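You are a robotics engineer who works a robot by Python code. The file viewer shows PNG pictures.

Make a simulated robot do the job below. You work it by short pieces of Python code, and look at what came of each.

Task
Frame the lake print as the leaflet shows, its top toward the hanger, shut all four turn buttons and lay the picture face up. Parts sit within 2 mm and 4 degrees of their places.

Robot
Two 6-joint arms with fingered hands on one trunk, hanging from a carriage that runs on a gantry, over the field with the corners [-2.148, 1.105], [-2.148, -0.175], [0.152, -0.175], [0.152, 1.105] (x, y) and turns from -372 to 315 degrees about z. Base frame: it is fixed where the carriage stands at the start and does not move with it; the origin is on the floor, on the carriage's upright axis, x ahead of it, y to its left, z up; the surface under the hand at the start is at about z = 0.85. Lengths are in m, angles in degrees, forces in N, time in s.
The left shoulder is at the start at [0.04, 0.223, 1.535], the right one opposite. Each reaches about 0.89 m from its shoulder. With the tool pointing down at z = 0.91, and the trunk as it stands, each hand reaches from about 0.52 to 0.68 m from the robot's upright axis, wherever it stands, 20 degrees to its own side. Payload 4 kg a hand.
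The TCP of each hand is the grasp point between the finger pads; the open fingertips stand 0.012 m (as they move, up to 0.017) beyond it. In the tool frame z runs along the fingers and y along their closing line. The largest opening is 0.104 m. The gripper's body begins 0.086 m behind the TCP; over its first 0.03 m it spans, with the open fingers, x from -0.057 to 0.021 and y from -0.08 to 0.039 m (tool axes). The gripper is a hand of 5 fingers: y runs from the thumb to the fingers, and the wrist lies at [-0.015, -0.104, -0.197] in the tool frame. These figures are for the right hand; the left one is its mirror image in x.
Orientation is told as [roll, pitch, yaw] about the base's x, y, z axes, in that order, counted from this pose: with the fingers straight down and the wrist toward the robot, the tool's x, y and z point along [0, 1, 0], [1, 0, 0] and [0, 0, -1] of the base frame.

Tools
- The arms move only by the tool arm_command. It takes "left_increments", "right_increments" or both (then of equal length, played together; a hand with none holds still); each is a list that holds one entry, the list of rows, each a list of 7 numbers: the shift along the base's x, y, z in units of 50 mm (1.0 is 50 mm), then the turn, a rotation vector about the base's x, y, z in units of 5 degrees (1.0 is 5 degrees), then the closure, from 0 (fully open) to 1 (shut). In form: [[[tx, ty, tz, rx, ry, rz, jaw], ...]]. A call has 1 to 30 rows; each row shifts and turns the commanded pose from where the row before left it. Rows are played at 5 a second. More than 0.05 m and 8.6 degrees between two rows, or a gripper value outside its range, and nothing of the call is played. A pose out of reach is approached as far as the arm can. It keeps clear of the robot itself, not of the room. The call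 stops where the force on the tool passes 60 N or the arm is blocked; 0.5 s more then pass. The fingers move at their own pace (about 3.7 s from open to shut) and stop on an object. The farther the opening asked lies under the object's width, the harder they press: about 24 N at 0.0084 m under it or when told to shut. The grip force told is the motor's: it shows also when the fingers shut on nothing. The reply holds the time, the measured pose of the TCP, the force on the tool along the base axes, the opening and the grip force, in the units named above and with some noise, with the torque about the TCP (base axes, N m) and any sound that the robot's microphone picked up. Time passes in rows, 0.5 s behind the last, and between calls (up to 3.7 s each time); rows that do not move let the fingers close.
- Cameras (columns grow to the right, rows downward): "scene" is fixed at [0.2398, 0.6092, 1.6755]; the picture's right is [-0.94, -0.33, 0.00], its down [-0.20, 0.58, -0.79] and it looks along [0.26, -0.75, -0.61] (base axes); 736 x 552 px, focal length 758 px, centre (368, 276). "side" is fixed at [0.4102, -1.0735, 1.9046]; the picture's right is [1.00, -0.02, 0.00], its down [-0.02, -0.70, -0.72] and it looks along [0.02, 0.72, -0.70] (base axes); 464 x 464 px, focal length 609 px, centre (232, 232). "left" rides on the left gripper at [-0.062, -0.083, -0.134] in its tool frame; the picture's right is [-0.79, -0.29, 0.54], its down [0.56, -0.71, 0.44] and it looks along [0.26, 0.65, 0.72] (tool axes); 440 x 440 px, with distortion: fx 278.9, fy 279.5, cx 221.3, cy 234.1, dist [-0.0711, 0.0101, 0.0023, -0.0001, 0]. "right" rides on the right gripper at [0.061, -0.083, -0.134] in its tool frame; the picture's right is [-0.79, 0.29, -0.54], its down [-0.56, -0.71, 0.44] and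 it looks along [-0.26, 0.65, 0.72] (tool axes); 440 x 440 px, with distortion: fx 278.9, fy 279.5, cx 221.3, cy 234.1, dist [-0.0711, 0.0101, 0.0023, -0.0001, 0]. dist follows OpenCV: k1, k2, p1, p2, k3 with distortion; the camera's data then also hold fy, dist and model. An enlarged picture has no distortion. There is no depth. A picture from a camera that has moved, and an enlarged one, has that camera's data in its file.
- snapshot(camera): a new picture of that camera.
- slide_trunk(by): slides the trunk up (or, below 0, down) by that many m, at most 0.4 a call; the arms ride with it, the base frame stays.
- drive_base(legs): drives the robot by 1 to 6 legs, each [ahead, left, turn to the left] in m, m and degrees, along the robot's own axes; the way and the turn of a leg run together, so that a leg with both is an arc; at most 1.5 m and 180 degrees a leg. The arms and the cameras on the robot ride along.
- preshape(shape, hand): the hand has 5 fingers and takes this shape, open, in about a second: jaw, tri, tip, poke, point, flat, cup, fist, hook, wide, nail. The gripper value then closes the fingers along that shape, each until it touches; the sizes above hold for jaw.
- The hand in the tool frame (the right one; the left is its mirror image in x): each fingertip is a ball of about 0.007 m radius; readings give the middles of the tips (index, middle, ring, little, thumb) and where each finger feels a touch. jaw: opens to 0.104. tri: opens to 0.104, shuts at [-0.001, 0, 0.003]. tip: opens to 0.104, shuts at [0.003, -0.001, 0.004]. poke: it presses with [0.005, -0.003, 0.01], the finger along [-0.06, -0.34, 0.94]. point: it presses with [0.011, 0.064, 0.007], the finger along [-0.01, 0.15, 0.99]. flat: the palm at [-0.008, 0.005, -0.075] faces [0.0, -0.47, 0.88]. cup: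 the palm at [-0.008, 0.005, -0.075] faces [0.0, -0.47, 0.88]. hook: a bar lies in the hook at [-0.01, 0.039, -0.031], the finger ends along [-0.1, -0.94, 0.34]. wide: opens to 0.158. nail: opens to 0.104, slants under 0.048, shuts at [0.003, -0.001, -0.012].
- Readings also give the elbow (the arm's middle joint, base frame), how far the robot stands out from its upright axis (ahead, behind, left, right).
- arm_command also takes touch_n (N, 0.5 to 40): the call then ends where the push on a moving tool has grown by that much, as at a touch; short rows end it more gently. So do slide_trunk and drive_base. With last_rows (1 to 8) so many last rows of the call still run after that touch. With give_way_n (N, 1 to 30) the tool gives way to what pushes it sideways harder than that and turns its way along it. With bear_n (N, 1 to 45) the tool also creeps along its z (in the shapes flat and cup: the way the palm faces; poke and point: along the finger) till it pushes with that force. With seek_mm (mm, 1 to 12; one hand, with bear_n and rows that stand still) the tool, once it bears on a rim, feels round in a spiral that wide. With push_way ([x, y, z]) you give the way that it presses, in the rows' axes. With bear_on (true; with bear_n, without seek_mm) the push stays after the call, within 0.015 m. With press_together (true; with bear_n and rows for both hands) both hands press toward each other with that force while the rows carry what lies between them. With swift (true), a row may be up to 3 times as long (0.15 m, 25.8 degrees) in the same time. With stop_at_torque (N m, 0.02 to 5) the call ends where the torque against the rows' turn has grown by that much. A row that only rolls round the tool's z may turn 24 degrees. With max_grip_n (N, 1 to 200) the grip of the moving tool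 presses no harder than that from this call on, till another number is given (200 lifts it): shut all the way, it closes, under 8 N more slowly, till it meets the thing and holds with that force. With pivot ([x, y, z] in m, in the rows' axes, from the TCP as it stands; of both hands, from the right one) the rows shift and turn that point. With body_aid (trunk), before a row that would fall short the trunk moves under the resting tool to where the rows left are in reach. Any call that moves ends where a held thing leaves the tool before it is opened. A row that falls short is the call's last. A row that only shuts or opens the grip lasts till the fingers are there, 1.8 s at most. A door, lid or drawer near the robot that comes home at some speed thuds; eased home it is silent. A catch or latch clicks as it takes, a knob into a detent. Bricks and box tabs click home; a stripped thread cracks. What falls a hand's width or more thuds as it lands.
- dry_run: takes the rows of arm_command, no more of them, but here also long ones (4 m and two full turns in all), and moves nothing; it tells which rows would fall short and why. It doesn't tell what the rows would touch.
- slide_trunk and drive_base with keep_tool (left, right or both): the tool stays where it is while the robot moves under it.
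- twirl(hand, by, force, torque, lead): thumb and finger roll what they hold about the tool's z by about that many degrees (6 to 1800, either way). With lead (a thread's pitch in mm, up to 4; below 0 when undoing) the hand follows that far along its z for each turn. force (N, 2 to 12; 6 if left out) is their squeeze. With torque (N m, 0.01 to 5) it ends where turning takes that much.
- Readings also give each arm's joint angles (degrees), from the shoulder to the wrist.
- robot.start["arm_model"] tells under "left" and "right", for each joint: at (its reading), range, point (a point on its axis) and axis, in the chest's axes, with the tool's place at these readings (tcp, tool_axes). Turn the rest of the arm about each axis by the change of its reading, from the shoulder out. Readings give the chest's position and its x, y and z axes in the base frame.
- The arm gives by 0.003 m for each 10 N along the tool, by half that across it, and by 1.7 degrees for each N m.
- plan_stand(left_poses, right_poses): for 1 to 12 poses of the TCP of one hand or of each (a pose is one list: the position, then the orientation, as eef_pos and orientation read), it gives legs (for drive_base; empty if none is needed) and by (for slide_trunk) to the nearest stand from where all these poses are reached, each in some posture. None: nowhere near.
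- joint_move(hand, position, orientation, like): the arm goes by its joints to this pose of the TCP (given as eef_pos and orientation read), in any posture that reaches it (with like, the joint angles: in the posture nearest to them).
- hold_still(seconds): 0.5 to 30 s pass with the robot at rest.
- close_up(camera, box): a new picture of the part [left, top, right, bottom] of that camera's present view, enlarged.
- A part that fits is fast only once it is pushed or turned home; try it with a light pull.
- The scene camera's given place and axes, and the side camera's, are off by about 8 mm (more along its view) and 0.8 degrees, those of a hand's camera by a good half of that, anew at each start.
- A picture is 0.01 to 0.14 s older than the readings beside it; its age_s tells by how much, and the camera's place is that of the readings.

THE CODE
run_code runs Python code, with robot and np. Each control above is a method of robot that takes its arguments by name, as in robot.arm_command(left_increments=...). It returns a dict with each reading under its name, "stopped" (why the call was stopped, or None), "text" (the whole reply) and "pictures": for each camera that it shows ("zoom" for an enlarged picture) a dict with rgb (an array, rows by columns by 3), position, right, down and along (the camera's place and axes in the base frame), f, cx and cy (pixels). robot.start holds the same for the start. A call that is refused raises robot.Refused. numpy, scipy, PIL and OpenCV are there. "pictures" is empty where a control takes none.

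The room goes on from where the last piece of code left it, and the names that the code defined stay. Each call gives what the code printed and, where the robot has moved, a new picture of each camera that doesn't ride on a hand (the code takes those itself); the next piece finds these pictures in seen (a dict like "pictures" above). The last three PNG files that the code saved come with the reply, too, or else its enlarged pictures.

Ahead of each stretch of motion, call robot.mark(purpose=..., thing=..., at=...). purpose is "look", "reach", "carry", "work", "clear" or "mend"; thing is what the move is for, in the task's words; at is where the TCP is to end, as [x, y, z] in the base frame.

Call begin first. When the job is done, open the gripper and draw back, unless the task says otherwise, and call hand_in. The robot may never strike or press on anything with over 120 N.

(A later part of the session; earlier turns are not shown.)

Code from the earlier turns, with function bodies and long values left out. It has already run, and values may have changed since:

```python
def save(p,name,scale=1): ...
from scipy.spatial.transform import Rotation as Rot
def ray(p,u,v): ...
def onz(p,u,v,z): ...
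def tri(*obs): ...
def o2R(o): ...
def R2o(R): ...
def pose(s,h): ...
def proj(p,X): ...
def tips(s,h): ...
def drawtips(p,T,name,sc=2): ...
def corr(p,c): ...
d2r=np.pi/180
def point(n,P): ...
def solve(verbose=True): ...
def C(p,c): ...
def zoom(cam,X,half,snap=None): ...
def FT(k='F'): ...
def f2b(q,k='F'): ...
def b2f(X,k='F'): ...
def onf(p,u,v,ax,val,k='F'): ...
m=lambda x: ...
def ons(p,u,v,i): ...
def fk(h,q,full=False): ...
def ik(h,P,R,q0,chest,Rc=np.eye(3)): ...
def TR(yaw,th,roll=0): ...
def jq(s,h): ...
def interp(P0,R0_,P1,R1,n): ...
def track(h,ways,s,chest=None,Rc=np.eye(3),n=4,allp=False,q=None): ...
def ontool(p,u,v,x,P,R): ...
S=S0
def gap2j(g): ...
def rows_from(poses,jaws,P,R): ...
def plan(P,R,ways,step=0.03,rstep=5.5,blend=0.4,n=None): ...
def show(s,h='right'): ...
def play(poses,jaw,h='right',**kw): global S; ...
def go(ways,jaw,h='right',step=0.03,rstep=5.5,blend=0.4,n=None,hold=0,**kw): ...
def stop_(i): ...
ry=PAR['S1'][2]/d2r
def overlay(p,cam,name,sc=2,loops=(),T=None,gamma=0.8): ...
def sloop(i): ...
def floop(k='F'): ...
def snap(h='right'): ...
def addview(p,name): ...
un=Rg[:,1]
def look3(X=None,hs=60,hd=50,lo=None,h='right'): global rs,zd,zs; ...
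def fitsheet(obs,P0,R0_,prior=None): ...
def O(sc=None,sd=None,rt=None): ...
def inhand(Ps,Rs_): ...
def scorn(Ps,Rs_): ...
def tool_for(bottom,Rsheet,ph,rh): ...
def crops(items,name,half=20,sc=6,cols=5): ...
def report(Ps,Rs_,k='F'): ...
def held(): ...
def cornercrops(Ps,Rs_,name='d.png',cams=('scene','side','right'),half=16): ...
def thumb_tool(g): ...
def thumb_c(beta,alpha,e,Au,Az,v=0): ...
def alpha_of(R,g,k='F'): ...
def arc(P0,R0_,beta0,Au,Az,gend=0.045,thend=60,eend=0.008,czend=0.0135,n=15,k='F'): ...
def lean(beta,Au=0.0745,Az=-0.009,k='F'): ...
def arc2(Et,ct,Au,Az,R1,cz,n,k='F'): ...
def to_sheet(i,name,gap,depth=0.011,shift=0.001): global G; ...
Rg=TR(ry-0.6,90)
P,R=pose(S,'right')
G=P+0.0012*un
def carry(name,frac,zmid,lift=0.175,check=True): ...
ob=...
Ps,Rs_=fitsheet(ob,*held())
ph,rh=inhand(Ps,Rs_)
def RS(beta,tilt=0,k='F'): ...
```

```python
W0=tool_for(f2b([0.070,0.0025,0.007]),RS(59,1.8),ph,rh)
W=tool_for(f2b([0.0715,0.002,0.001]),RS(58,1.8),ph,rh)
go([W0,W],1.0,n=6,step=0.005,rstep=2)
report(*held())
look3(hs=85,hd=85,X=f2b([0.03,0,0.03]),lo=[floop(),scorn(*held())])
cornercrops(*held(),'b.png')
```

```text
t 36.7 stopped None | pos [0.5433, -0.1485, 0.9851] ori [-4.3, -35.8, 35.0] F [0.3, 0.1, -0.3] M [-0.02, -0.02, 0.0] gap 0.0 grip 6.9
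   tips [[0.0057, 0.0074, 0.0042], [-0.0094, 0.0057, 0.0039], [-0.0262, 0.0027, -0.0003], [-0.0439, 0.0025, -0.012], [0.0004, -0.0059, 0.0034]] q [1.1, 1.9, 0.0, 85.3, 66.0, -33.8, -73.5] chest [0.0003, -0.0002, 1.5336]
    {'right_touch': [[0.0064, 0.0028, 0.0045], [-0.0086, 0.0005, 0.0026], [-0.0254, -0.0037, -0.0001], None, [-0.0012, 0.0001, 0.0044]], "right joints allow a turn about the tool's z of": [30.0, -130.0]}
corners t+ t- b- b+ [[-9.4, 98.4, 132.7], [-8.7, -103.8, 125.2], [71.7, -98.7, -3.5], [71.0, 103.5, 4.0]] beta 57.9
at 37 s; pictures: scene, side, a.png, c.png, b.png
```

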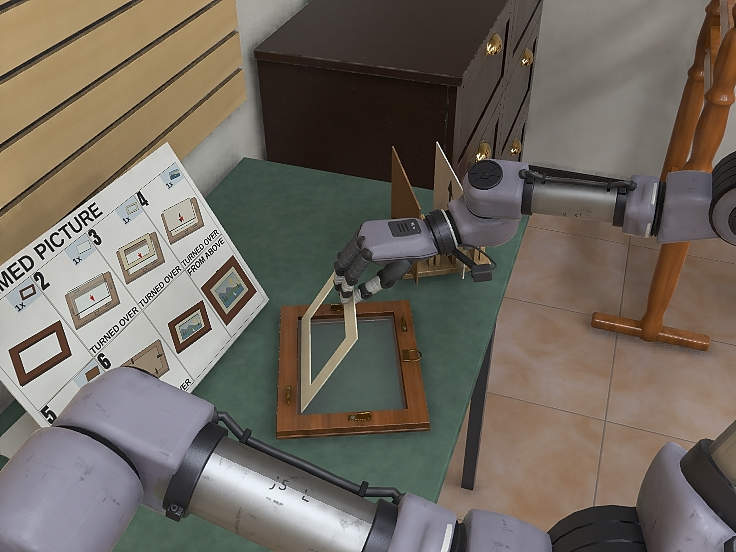

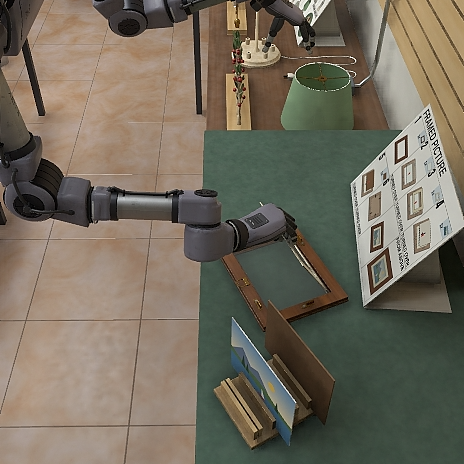

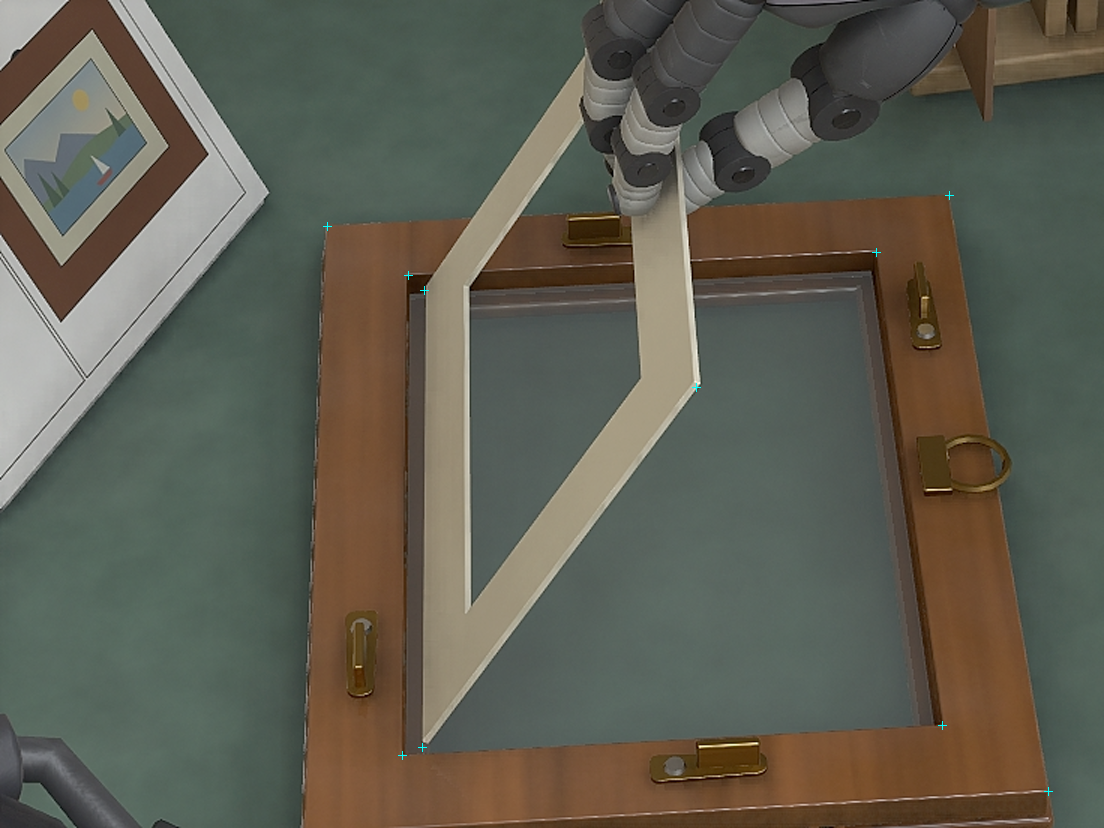

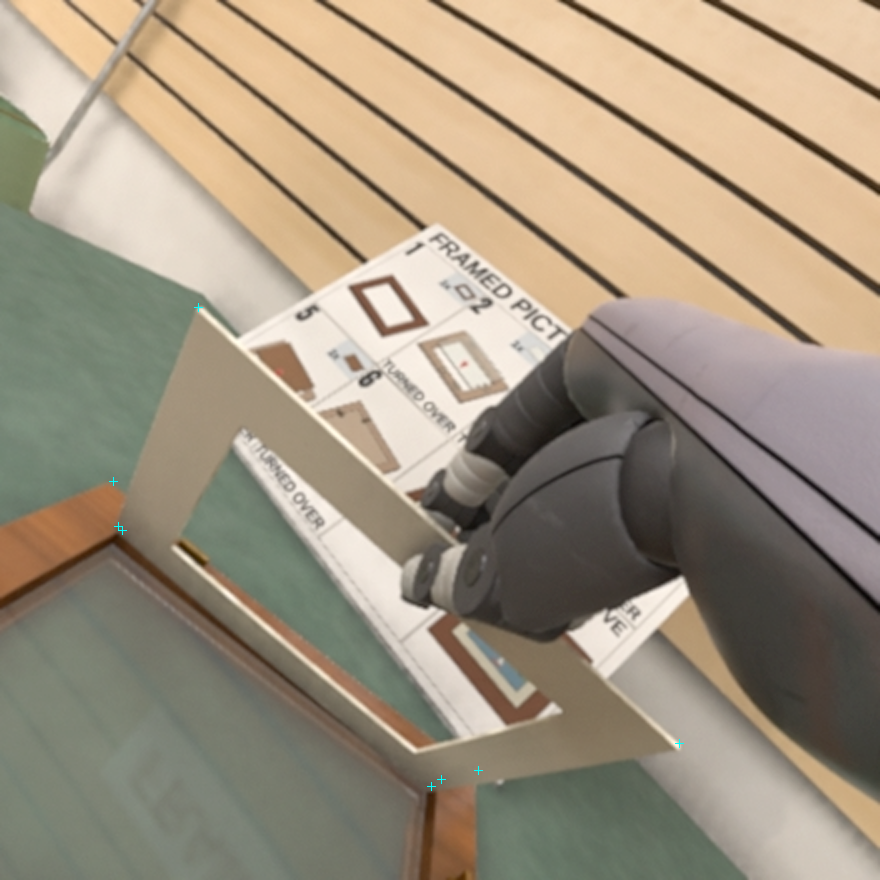

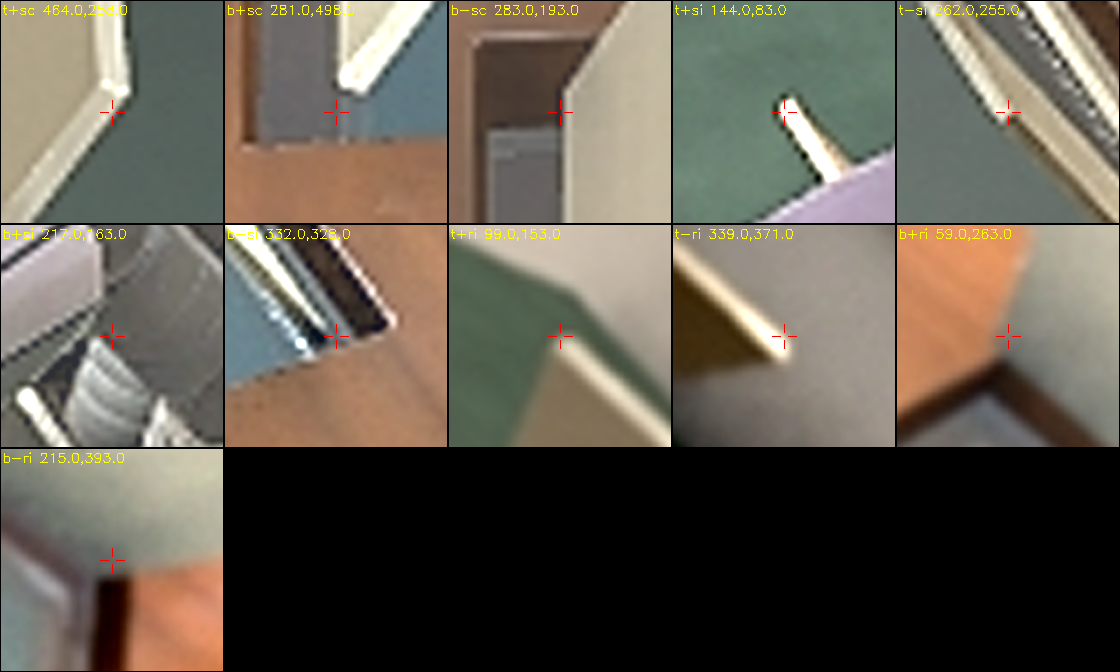

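```python
ob=[('t+','scene',zs,464.5,254.5),('b+','scene',zs,283,494.5),('b-','scene',zs,285,191),('t+','side',zd,144,81),('t-','side',zd,261.5,256.5),('b-','side',zd,330,327.5),('t+','right',rs,99.3,153.5),('t-','right',rs,339.5,374.3)]
Ps,Rs_=fitsheet(ob,*held());ph,rh=inhand(Ps,Rs_);report(Ps,Rs_)
W0=tool_for(f2b([0.0725,-0.0018,0.000]),RS(57.5,1.8),ph,rh)
W=tool_for(f2b([0.0745,-0.0008,-0.0068]),RS(56,0),ph,rh)
P,R=pose(S,'right');ps=interp(P,R,*W0,2)+interp(*W0,*W,3)
play(ps,1.0)
report(*held())
look3(hs=85,hd=85,X=f2b([0.03,0,0.03]),lo=[floop(),scorn(*held())])
cornercrops(*held(),'b.png')
```

```text
res {'t+sc': [0.6, 0.3], 'b+sc': [-1.0, 0.5], 'b-sc': [0.2, 1.1], 't+si': [-0.7, 1.8], 't-si': [-0.6, -0.3], 'b-si': [0.7, 1.6], 't+ri': [1.1, -1.0], 't-ri': [1.6, -1.3]}
in hand [  0.9   2.6 -12.5] [ 3.9 -0.5 11.1]
corners t+ t- b- b+ [[-10.0, 97.7, 133.7], [-10.1, -104.4, 125.4], [70.4, -99.2, -3.2], [70.5, 102.9, 5.1]] beta 57.9
t 37.9 stopped None | pos [0.5429, -0.1477, 0.978] ori [-7.5, -37.3, 36.5] F [0.2, 1.0, -0.1] M [0.0, 0.0, 0.04] gap 0.0 grip 7.2
   tips [[0.0057, 0.0074, 0.0042], [-0.0094, 0.0057, 0.0039], [-0.0262, 0.0027, -0.0003], [-0.0439, 0.0025, -0.012], [0.0004, -0.0059, 0.0034]] q [0.8, 2.2, 0.0, 83.3, 72.4, -31.4, -82.1] chest [0.0002, -0.0001, 1.5336]
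    {'right_touch': [[0.0072, 0.0032, 0.0037], [-0.0089, -0.0008, 0.0037], [-0.0249, -0.0024, 0.0004], None, [-0.0014, -0.0005, 0.0027]], "right joints allow a turn about the tool's z of": [30.0, -130.0]}
corners t+ t- b- b+ [[-9.8, 99.2, 122.5], [-11.2, -103.2, 121.9], [73.8, -103.3, -3.9], [75.2, 99.0, -3.2]] beta 55.9
at 38 s; pictures: scene, side, a.png, c.png, b.png
```

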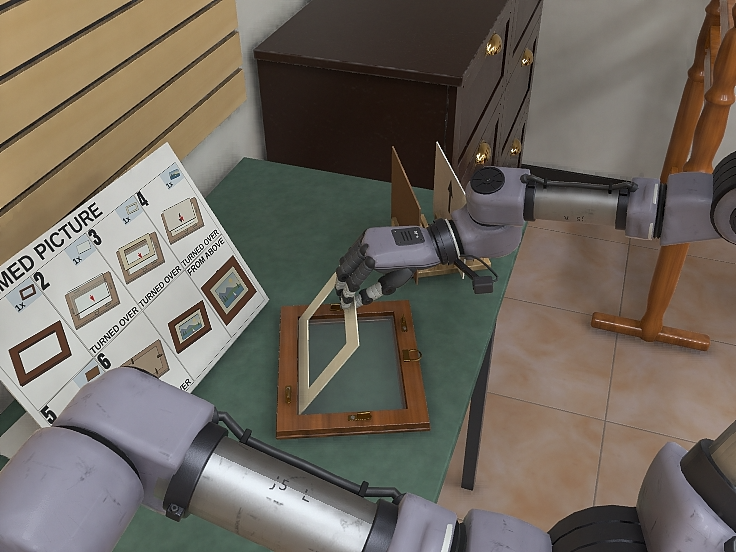

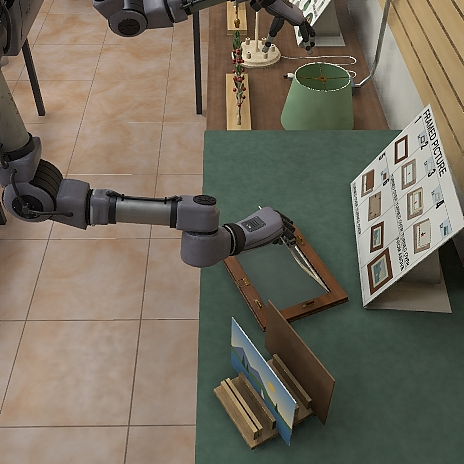

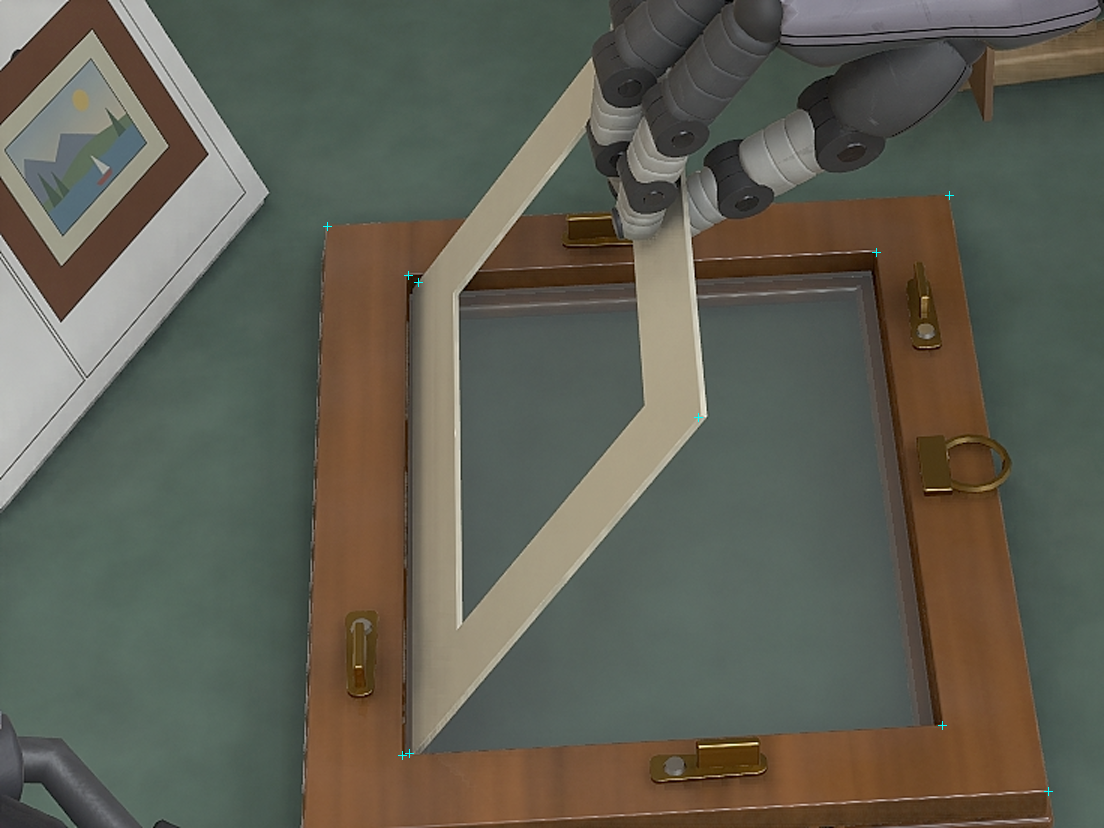

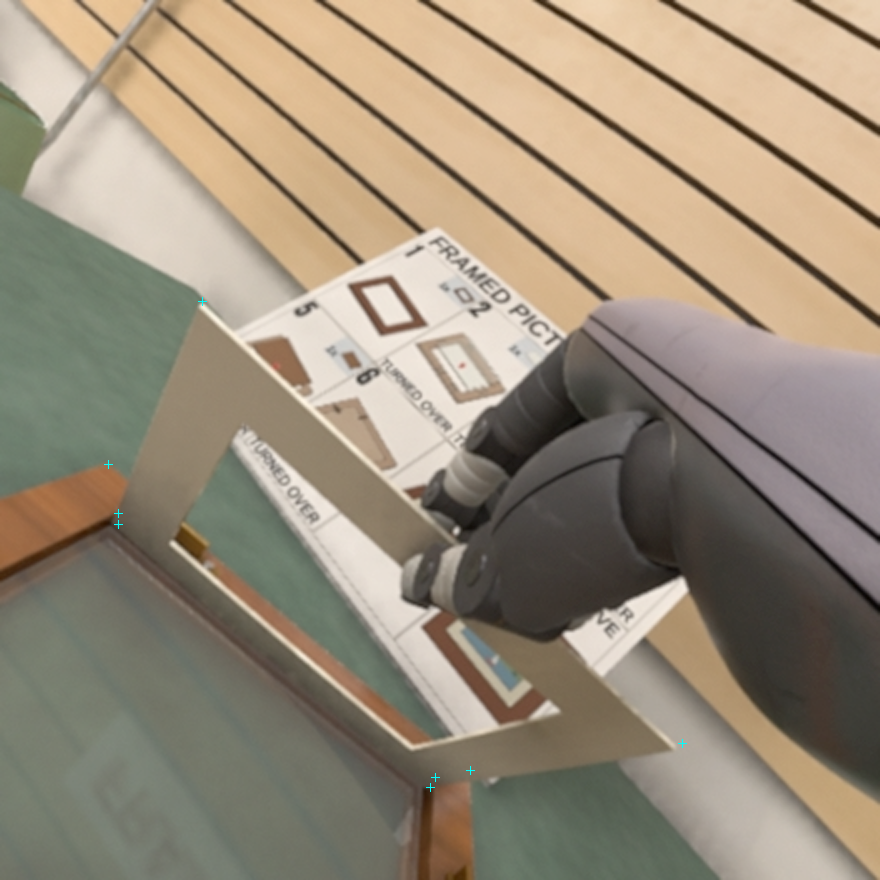

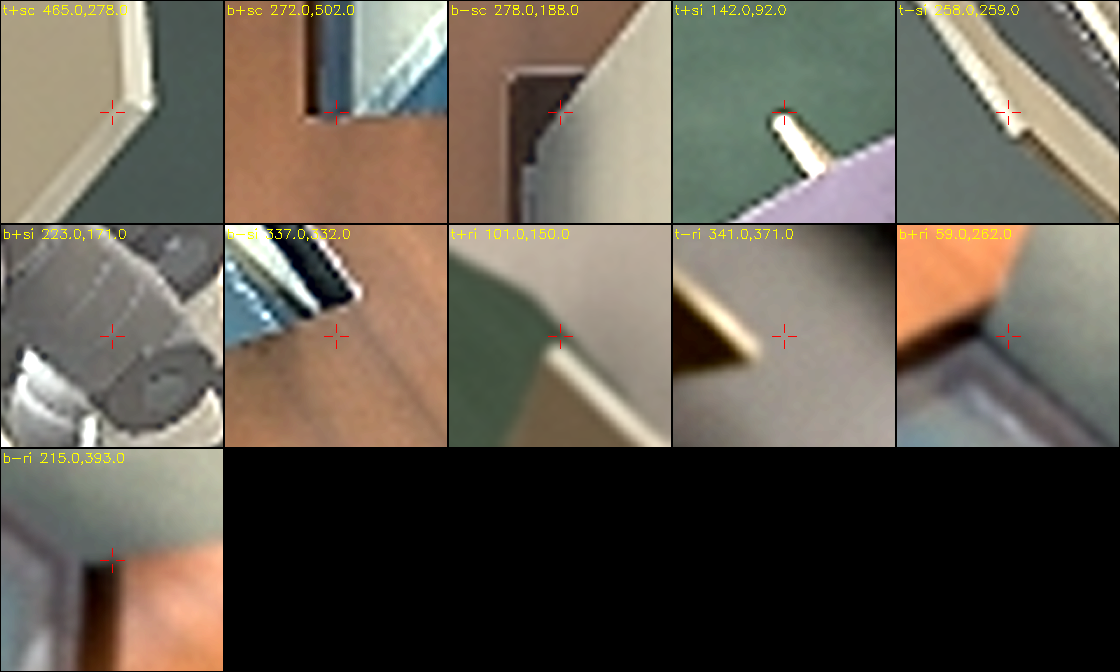

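```python
ob=[('t+','scene',zs,469,276.5),('b-','scene',zs,276,193.5),('t+','side',zd,141.3,92.8),('t-','side',zd,259.3,262.3),('t+','right',rs,100,151.5),('t-','right',rs,337.3,374.3)]
Ps,Rs_=fitsheet(ob,*held());ph,rh=inhand(Ps,Rs_);report(Ps,Rs_)
def lower(Az,beta=53):
    W=tool_for(f2b([0.0752,0,Az+0.0005]),RS(beta),ph,Rot.from_euler('x',-2.5,degrees=True).as_matrix()@rh)
    p1=interp(*pose(S,'right'),*W,2)
    p2,j2=arc(*W,beta,0.0750,Az,gend=0.04,thend=66,eend=0.009,czend=0.0135,n=15)
    play(p1+p2,[1]*2+j2)
    print(m((pose(S,'right')[0]-p2[-1][0])@FT()[1]),m(b2f(tips(S,'right'))[4]))
    look3(hs=85,hd=80,X=f2b([0.0,0,0.0]),lo=[floop()])
lower(-0.0075)
```

```text
res {'t+sc': [-0.1, 0.3], 'b-sc': [-0.2, 0.4], 't+si': [-0.2, 0.3], 't-si': [-0.2, -0.4], 't+ri': [0.4, -0.0], 't-ri': [0.7, 0.2]}
in hand [  0.4   1.1 -11.5] [ 3.4  0.4 11.1]
corners t+ t- b- b+ [[-11.2, 98.3, 122.2], [-10.7, -104.0, 118.9], [75.2, -101.7, -6.2], [74.7, 100.6, -2.9]] beta 55.5
de 14.4 e0 9.8 alpha 49 beta end 12.4 c0 [-13.8  -2.2  97.7] c end [-73.   -2.2  13.5]
t 41.6 stopped None | pos [0.4992, -0.1636, 0.8907] ori [-0.3, -24.0, 26.5] F [0.1, 0.9, 0.1] M [-0.01, -0.02, 0.02] gap 0.0393 grip 0.1
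   tips [[0.0083, 0.0278, 0.0036], [-0.0103, 0.0273, 0.0038], [-0.0283, 0.0264, -0.0003], [-0.0484, 0.0275, -0.0118], [-0.0007, -0.0284, 0.0027]] q [0.5, -0.4, 0.0, 74.0, 56.1, -27.6, -67.0] chest [0.0003, -0.0002, 1.5336]
    {"right joints allow a turn about the tool's z of": [20.0, -140.0]}
[-2.4  0.1 -4. ] [-75.9  -3.    9.6]
at 42 s; pictures: scene, side, a.png, b.png, c.png
```

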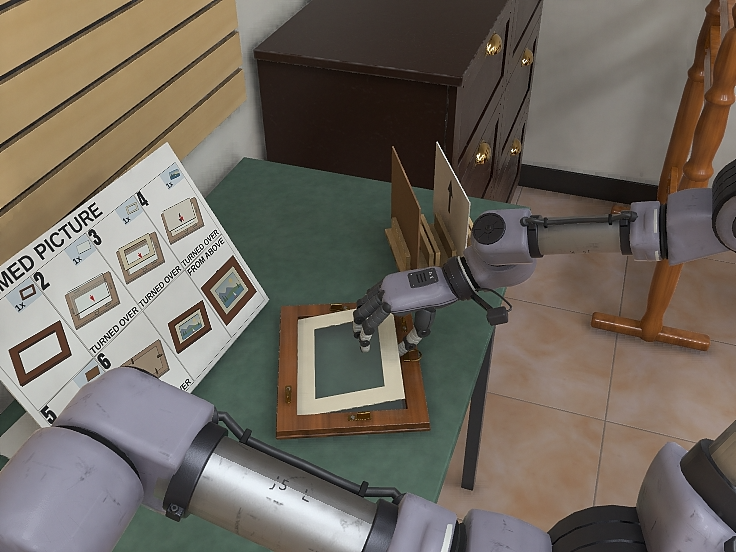

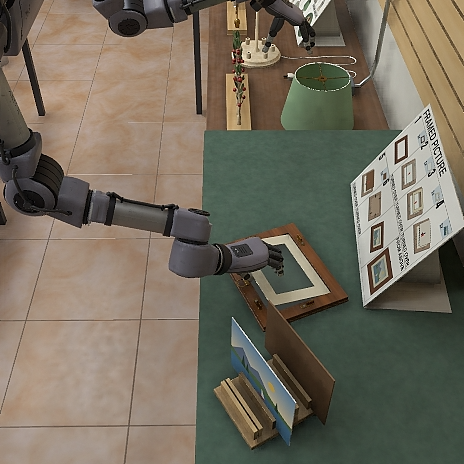

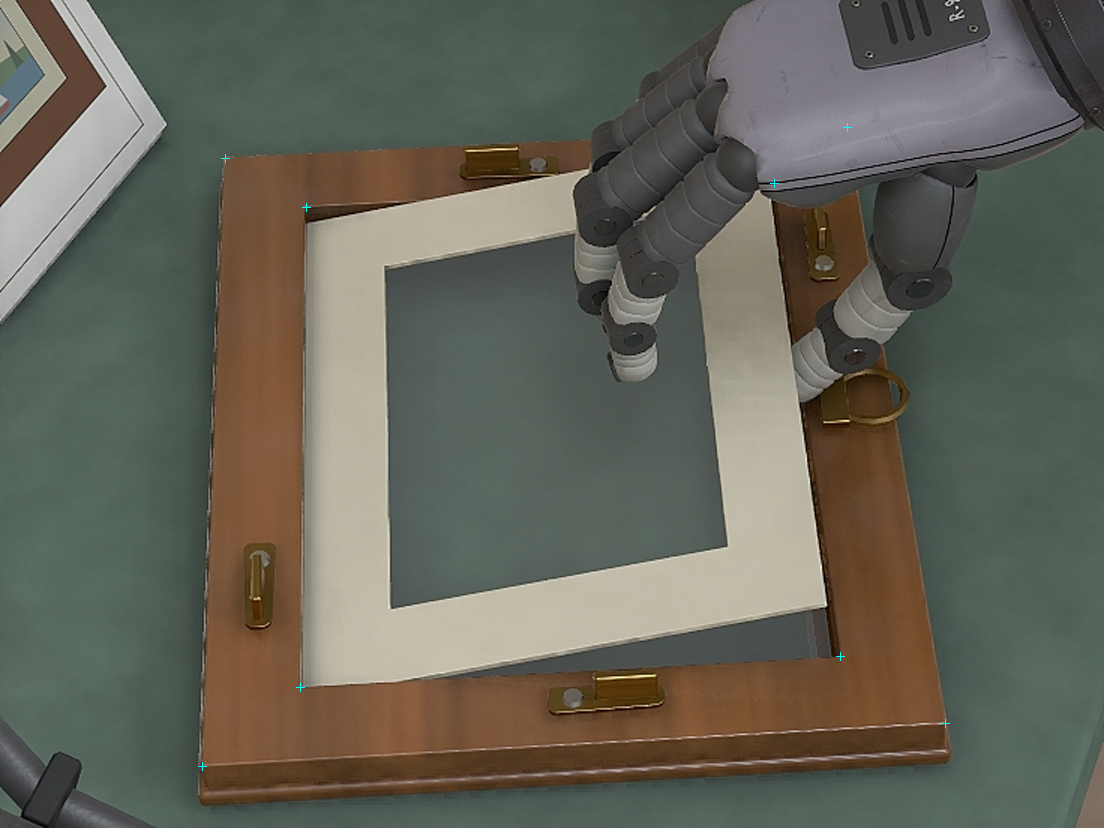

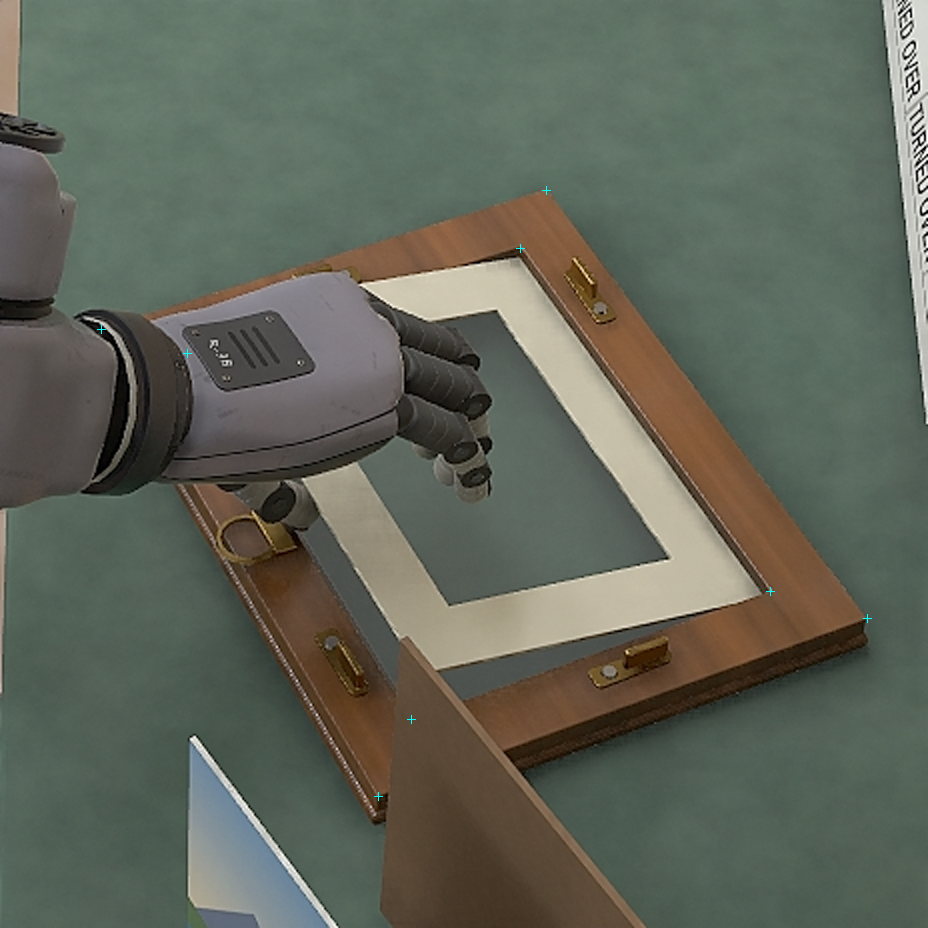

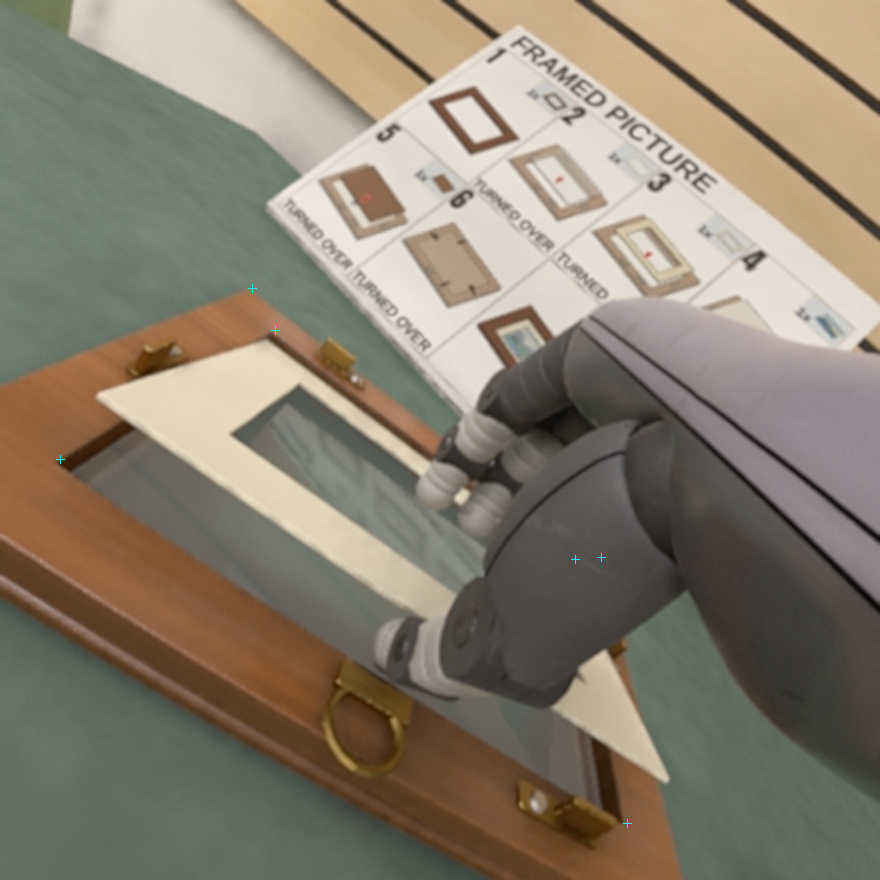

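```python
CMD={'right':pose(S,'right'),'left':pose(S,'left')}
def play(poses,jaw,h='right',**kw):
    global S
    P,R=CMD[h];jaws=jaw if hasattr(jaw,'__len__') else [jaw]*len(poses)
    S=robot.arm_command(**{h+'_increments':[rows_from(poses,jaws,P,R)]},**kw);show(S,h)
    CMD[h]=pose(S,h) if S['stopped'] else interp(*poses[-1],*pose(S,h),4)[0]
    print('   off',m(pose(S,h)[0]-poses[-1][0]),np.round(Rot.from_matrix(pose(S,h)[1]@poses[-1][1].T).as_rotvec()/d2r,1))
    return S
def go(ways,jaw,h='right',step=0.03,rstep=5.5,blend=0.4,n=None,hold=0,**kw):
    ps=plan(*CMD[h],ways,step,rstep,blend,n);ps+=[ps[-1]]*hold
    return play(ps,jaw,h,**kw)
P,R=pose(S,'right');RF=FT()[1]
e=P+RF@[-0.014,0,0.004]
robot.mark(purpose='clear',thing='mat',at=list(e))
go([(P+RF@[-0.004,0,0.003],R),(e,R)],gap2j(0.04),n=5,step=0.004)
print(m(b2f(tips(S,'right'))[4]))
look3(hs=85,hd=80,X=f2b([0.0,0,0.0]),lo=[floop()])
```

```text
t 43.0 stopped None | pos [0.489, -0.1681, 0.8955] ori [-0.3, -24.0, 26.5] F [-0.5, 0.5, 0.7] M [0.03, 0.02, 0.0] gap 0.0393 grip 0.0
   tips [[0.0083, 0.0278, 0.0036], [-0.0103, 0.0273, 0.0038], [-0.0283, 0.0264, -0.0003], [-0.0484, 0.0275, -0.0118], [-0.0007, -0.0284, 0.0027]] q [-1.9, 0.1, 0.0, 77.4, 55.1, -28.3, -65.3] chest [0.0003, -0.0002, 1.5336]
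    {"right joints allow a turn about the tool's z of": [20.0, -140.0]}
   off [2.7 1.  0.8] [0. 0. 0.]
[-87.   -3.1  14.4]
at 43 s; pictures: scene, side, a.png, b.png, c.png
```

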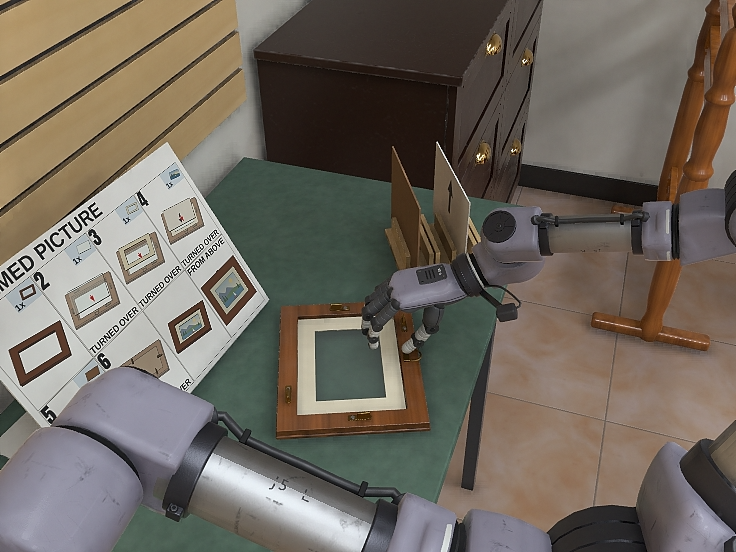

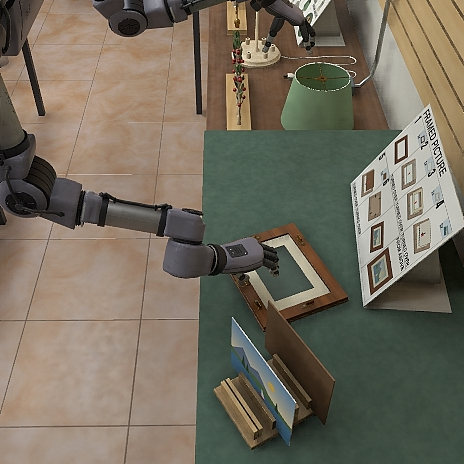

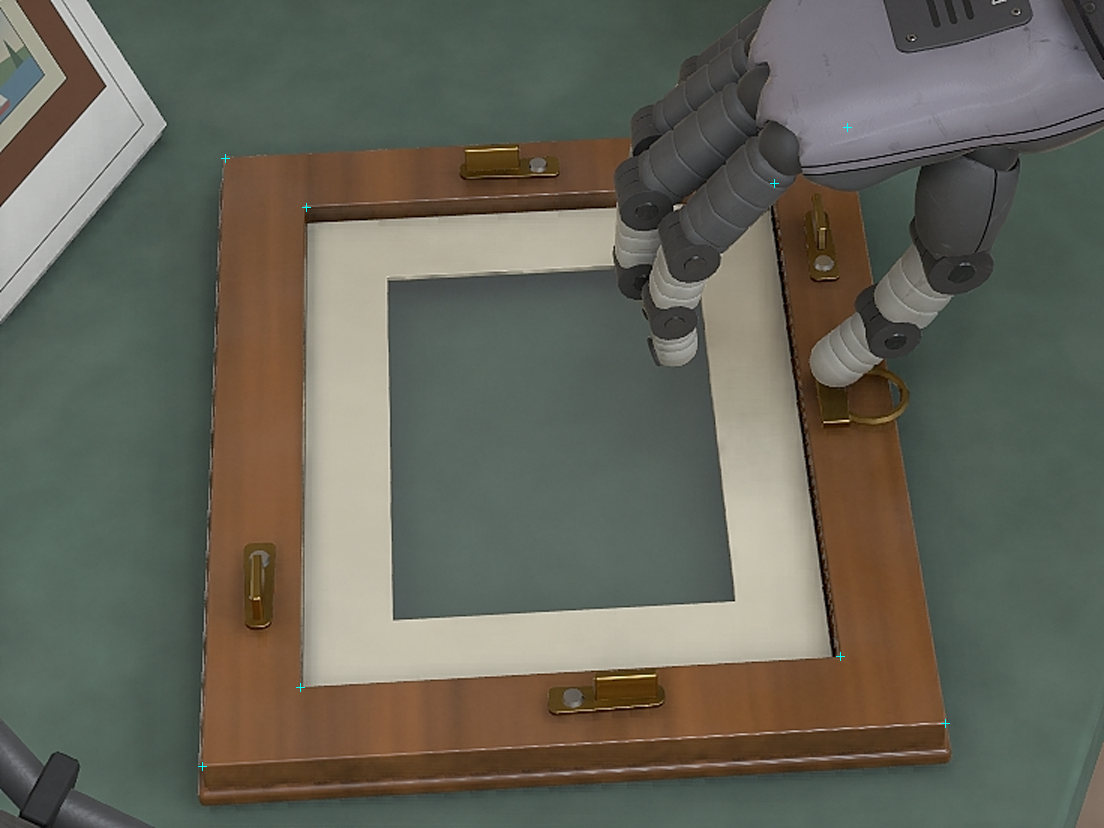

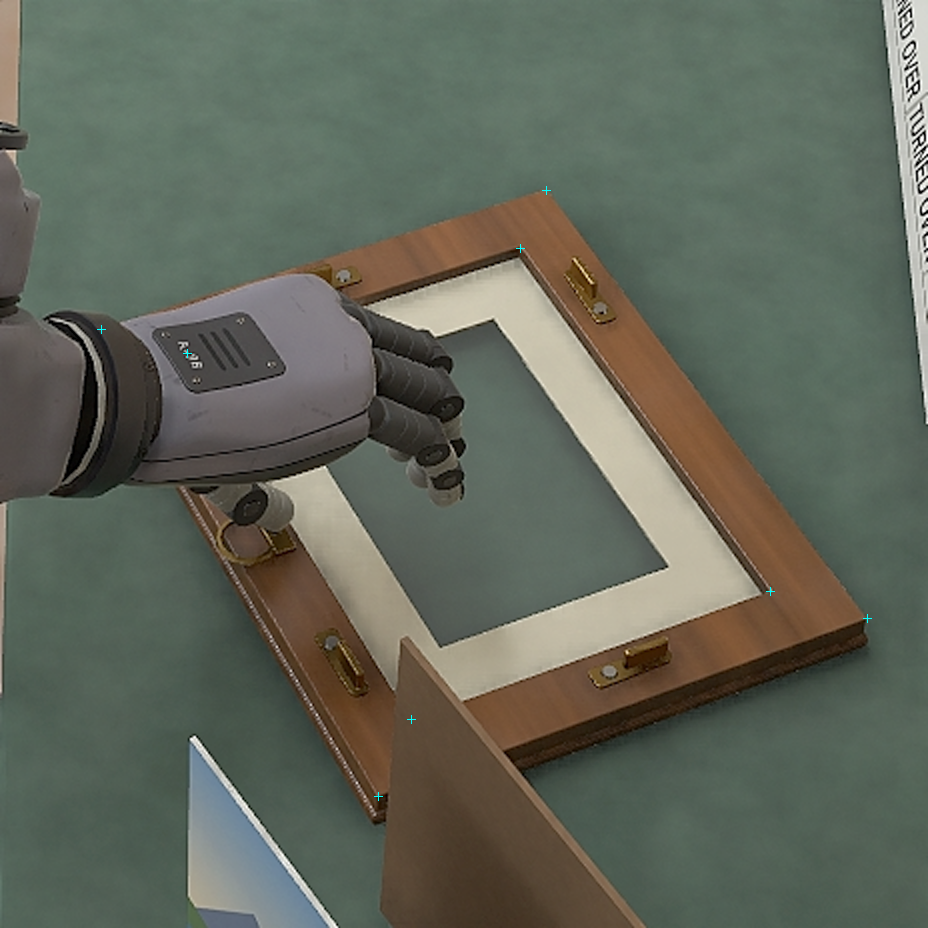

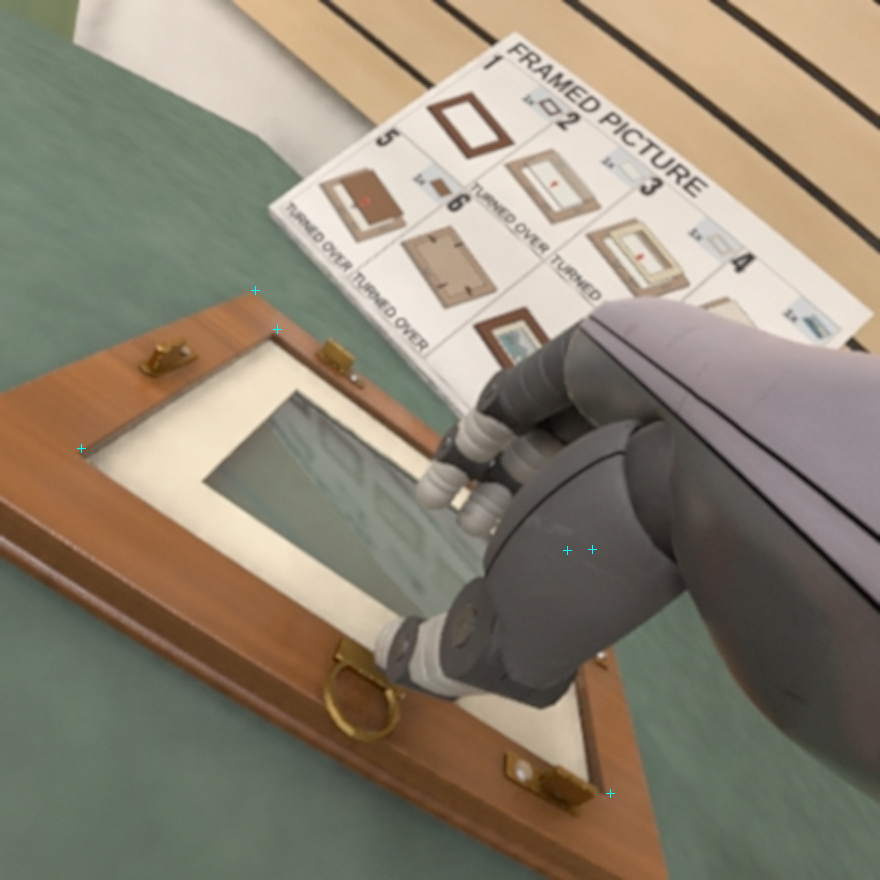

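```python
def triO(**kw):
    o=O(**{k:{'p':v} for k,v in kw.items()});X,e=tri(*[(C(p,c),u,v) for n,c,p,u,v in o]);return m(b2f(X)),[float(a) for a in e]
print(triO(sc=(735,601),rt=(203,482)),triO(sc=(393,619),sd=(495,319)),triO(sc=(388,278),sd=(668,566)))
zs=zoom('scene',np.array([0.51,-0.46,0.95]),80);zd=zoom('side',np.array([0.51,-0.46,0.95]),85)
overlay(zs,'scene','a.png',1.5,[sloop(0),sloop(2)]);overlay(zd,'side','b.png',2,[sloop(0),sloop(2)]);
```

```text
(array([-49.5,  73.3,  -7.1]), [0.4, 0.4]) (array([50.5, 74. , -5.4]), [0.0, 0.0]) (array([ 50.3, -72.2,  -5.4]), [0.2, 0.2])
at 43 s; pictures: a.png, b.png
```

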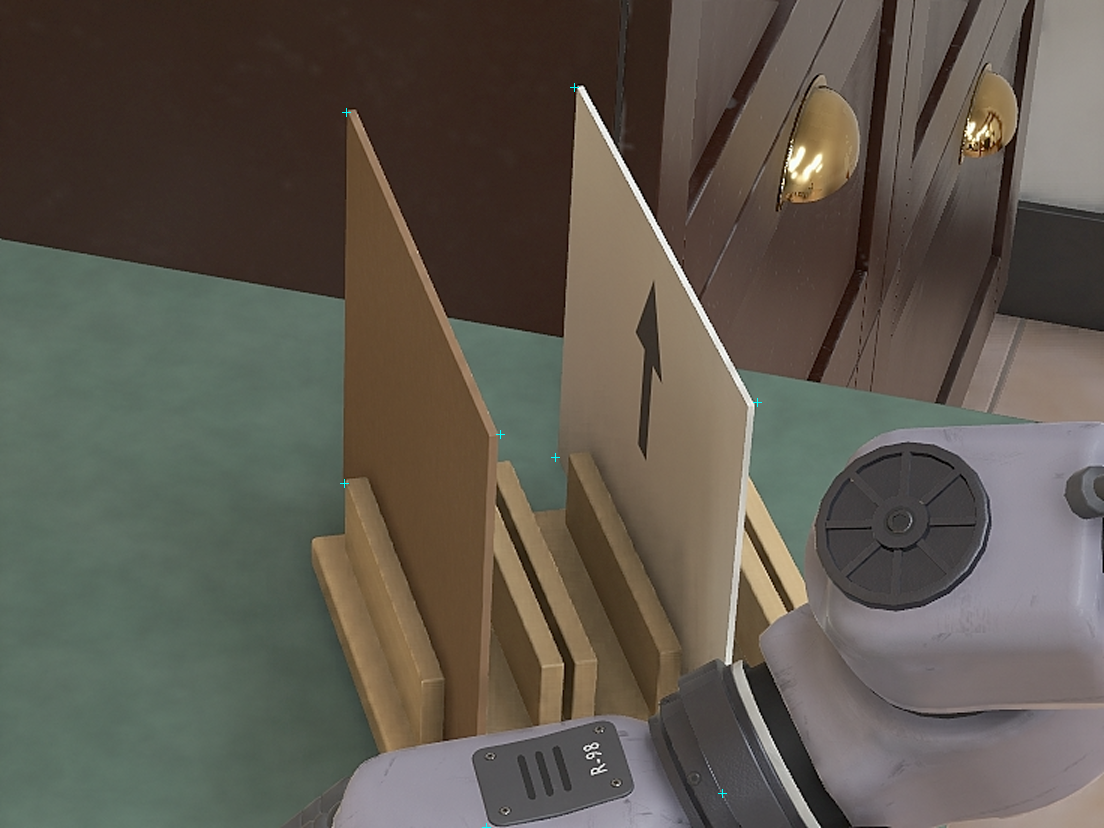

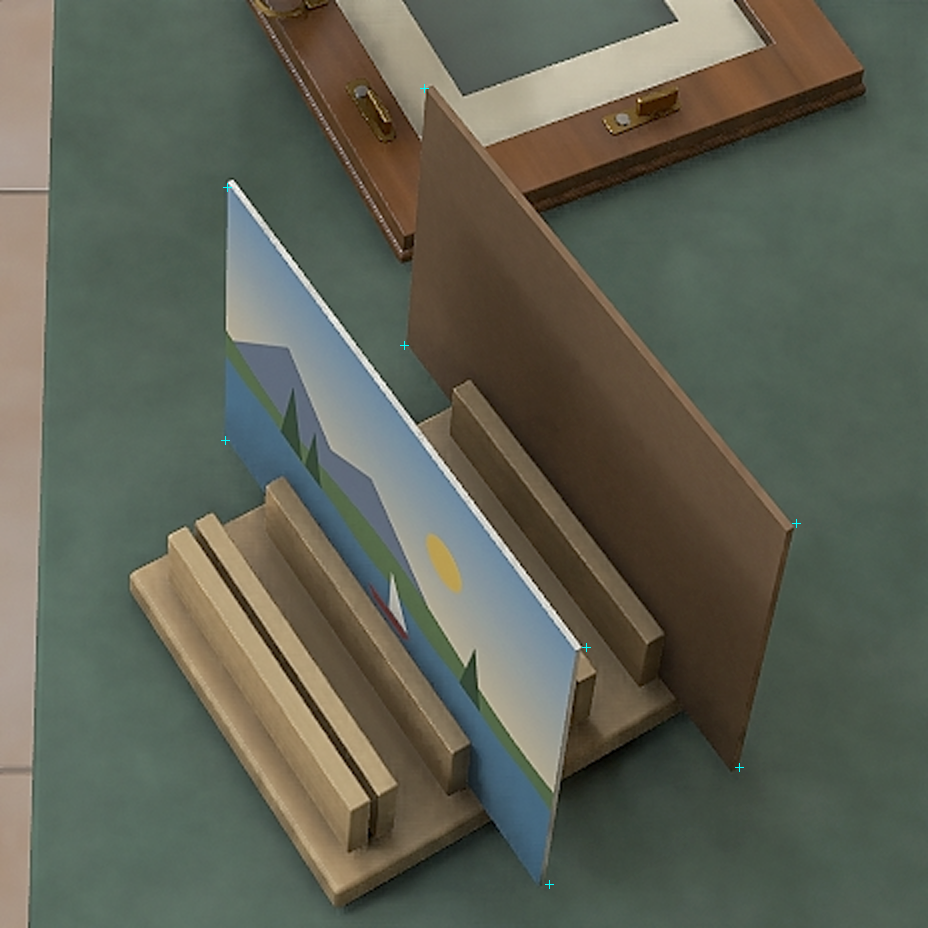

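```python
Rg=TR(30.2,90);un=Rg[:,1]
to_sheet(2,'lake print',0.018,depth=0.012,shift=0)
go([(G,Rg)],1.0,n=1,hold=4,max_grip_n=7)
look3(lo=[sloop(i) for i in (0,2)])
```

```text
t 46.2 stopped None | pos [0.4849, -0.4774, 1.0396] ori [0.3, -0.4, 30.0] F [-0.4, 0.9, -0.4] M [0.0, -0.02, 0.05] gap 0.0193 grip 0.0
   tips [[0.007, 0.0159, 0.0017], [-0.0096, 0.0162, 0.0043], [-0.0268, 0.016, -0.0002], [-0.0469, 0.0164, -0.0119], [-0.0004, -0.0169, 0.0034]] q [6.1, 40.2, 0.0, 83.6, 62.9, -61.0, -39.7] chest [0.0003, -0.0002, 1.5336]
    {"right joints allow a turn about the tool's z of": [190.0, -60.0]}
   off [2.3 0.3 2.8] [ 0.5 -0.2 -0.2]
t 48.0 stopped None | pos [0.4838, -0.4772, 1.0031] ori [0.3, -0.4, 29.9] F [-0.3, 0.1, 0.2] M [-0.03, -0.01, 0.03] gap 0.0193 grip 0.1
   tips [[0.007, 0.0159, 0.0017], [-0.0096, 0.0162, 0.0043], [-0.0268, 0.016, -0.0002], [-0.0469, 0.0164, -0.0119], [-0.0004, -0.0169, 0.0034]] q [7.6, 36.8, 0.0, 77.2, 62.1, -58.9, -45.2] chest [0.0003, -0.0002, 1.5336]
    {"right joints allow a turn about the tool's z of": [180.0, -50.0]}
   off [1.2 0.5 0.3] [ 0.5 -0.2 -0.3]
[-0.2  1.3 -0.3]
t 49.4 stopped None | pos [0.4841, -0.4773, 1.0022] ori [-0.1, 0.1, 30.2] F [0.2, 0.9, 1.5] M [0.02, 0.02, 0.02] gap 0.0 grip 7.1
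   tips [[0.0057, 0.0052, 0.0029], [-0.0094, 0.0049, 0.0037], [-0.0266, 0.0044, -0.0004], [-0.044, 0.0041, -0.012], [-0.0008, -0.0087, 0.0025]] q [7.7, 36.7, 0.0, 77.3, 61.6, -59.3, -45.4] chest [0.0003, -0.0002, 1.5336]
    {'left_mean force': [0.07, -0.12, -0.27], 'right_mean force': [0.04, 0.15, 0.12], 'right_touch': [[0.0056, -0.0011, 0.0035], [-0.0097, -0.0013, 0.0038], [-0.0255, -0.0003, 0.0005], [-0.0446, -0.0021, -0.0114], [0.0003, -0.0028, 0.003]], "right joints allow a turn about the tool's z of": [180.0, -50.0]}
   off [ 1.5  0.4 -0.6] [-0.1  0.   0. ]
at 49 s; pictures: scene, side, a.png, b.png, c.png
```

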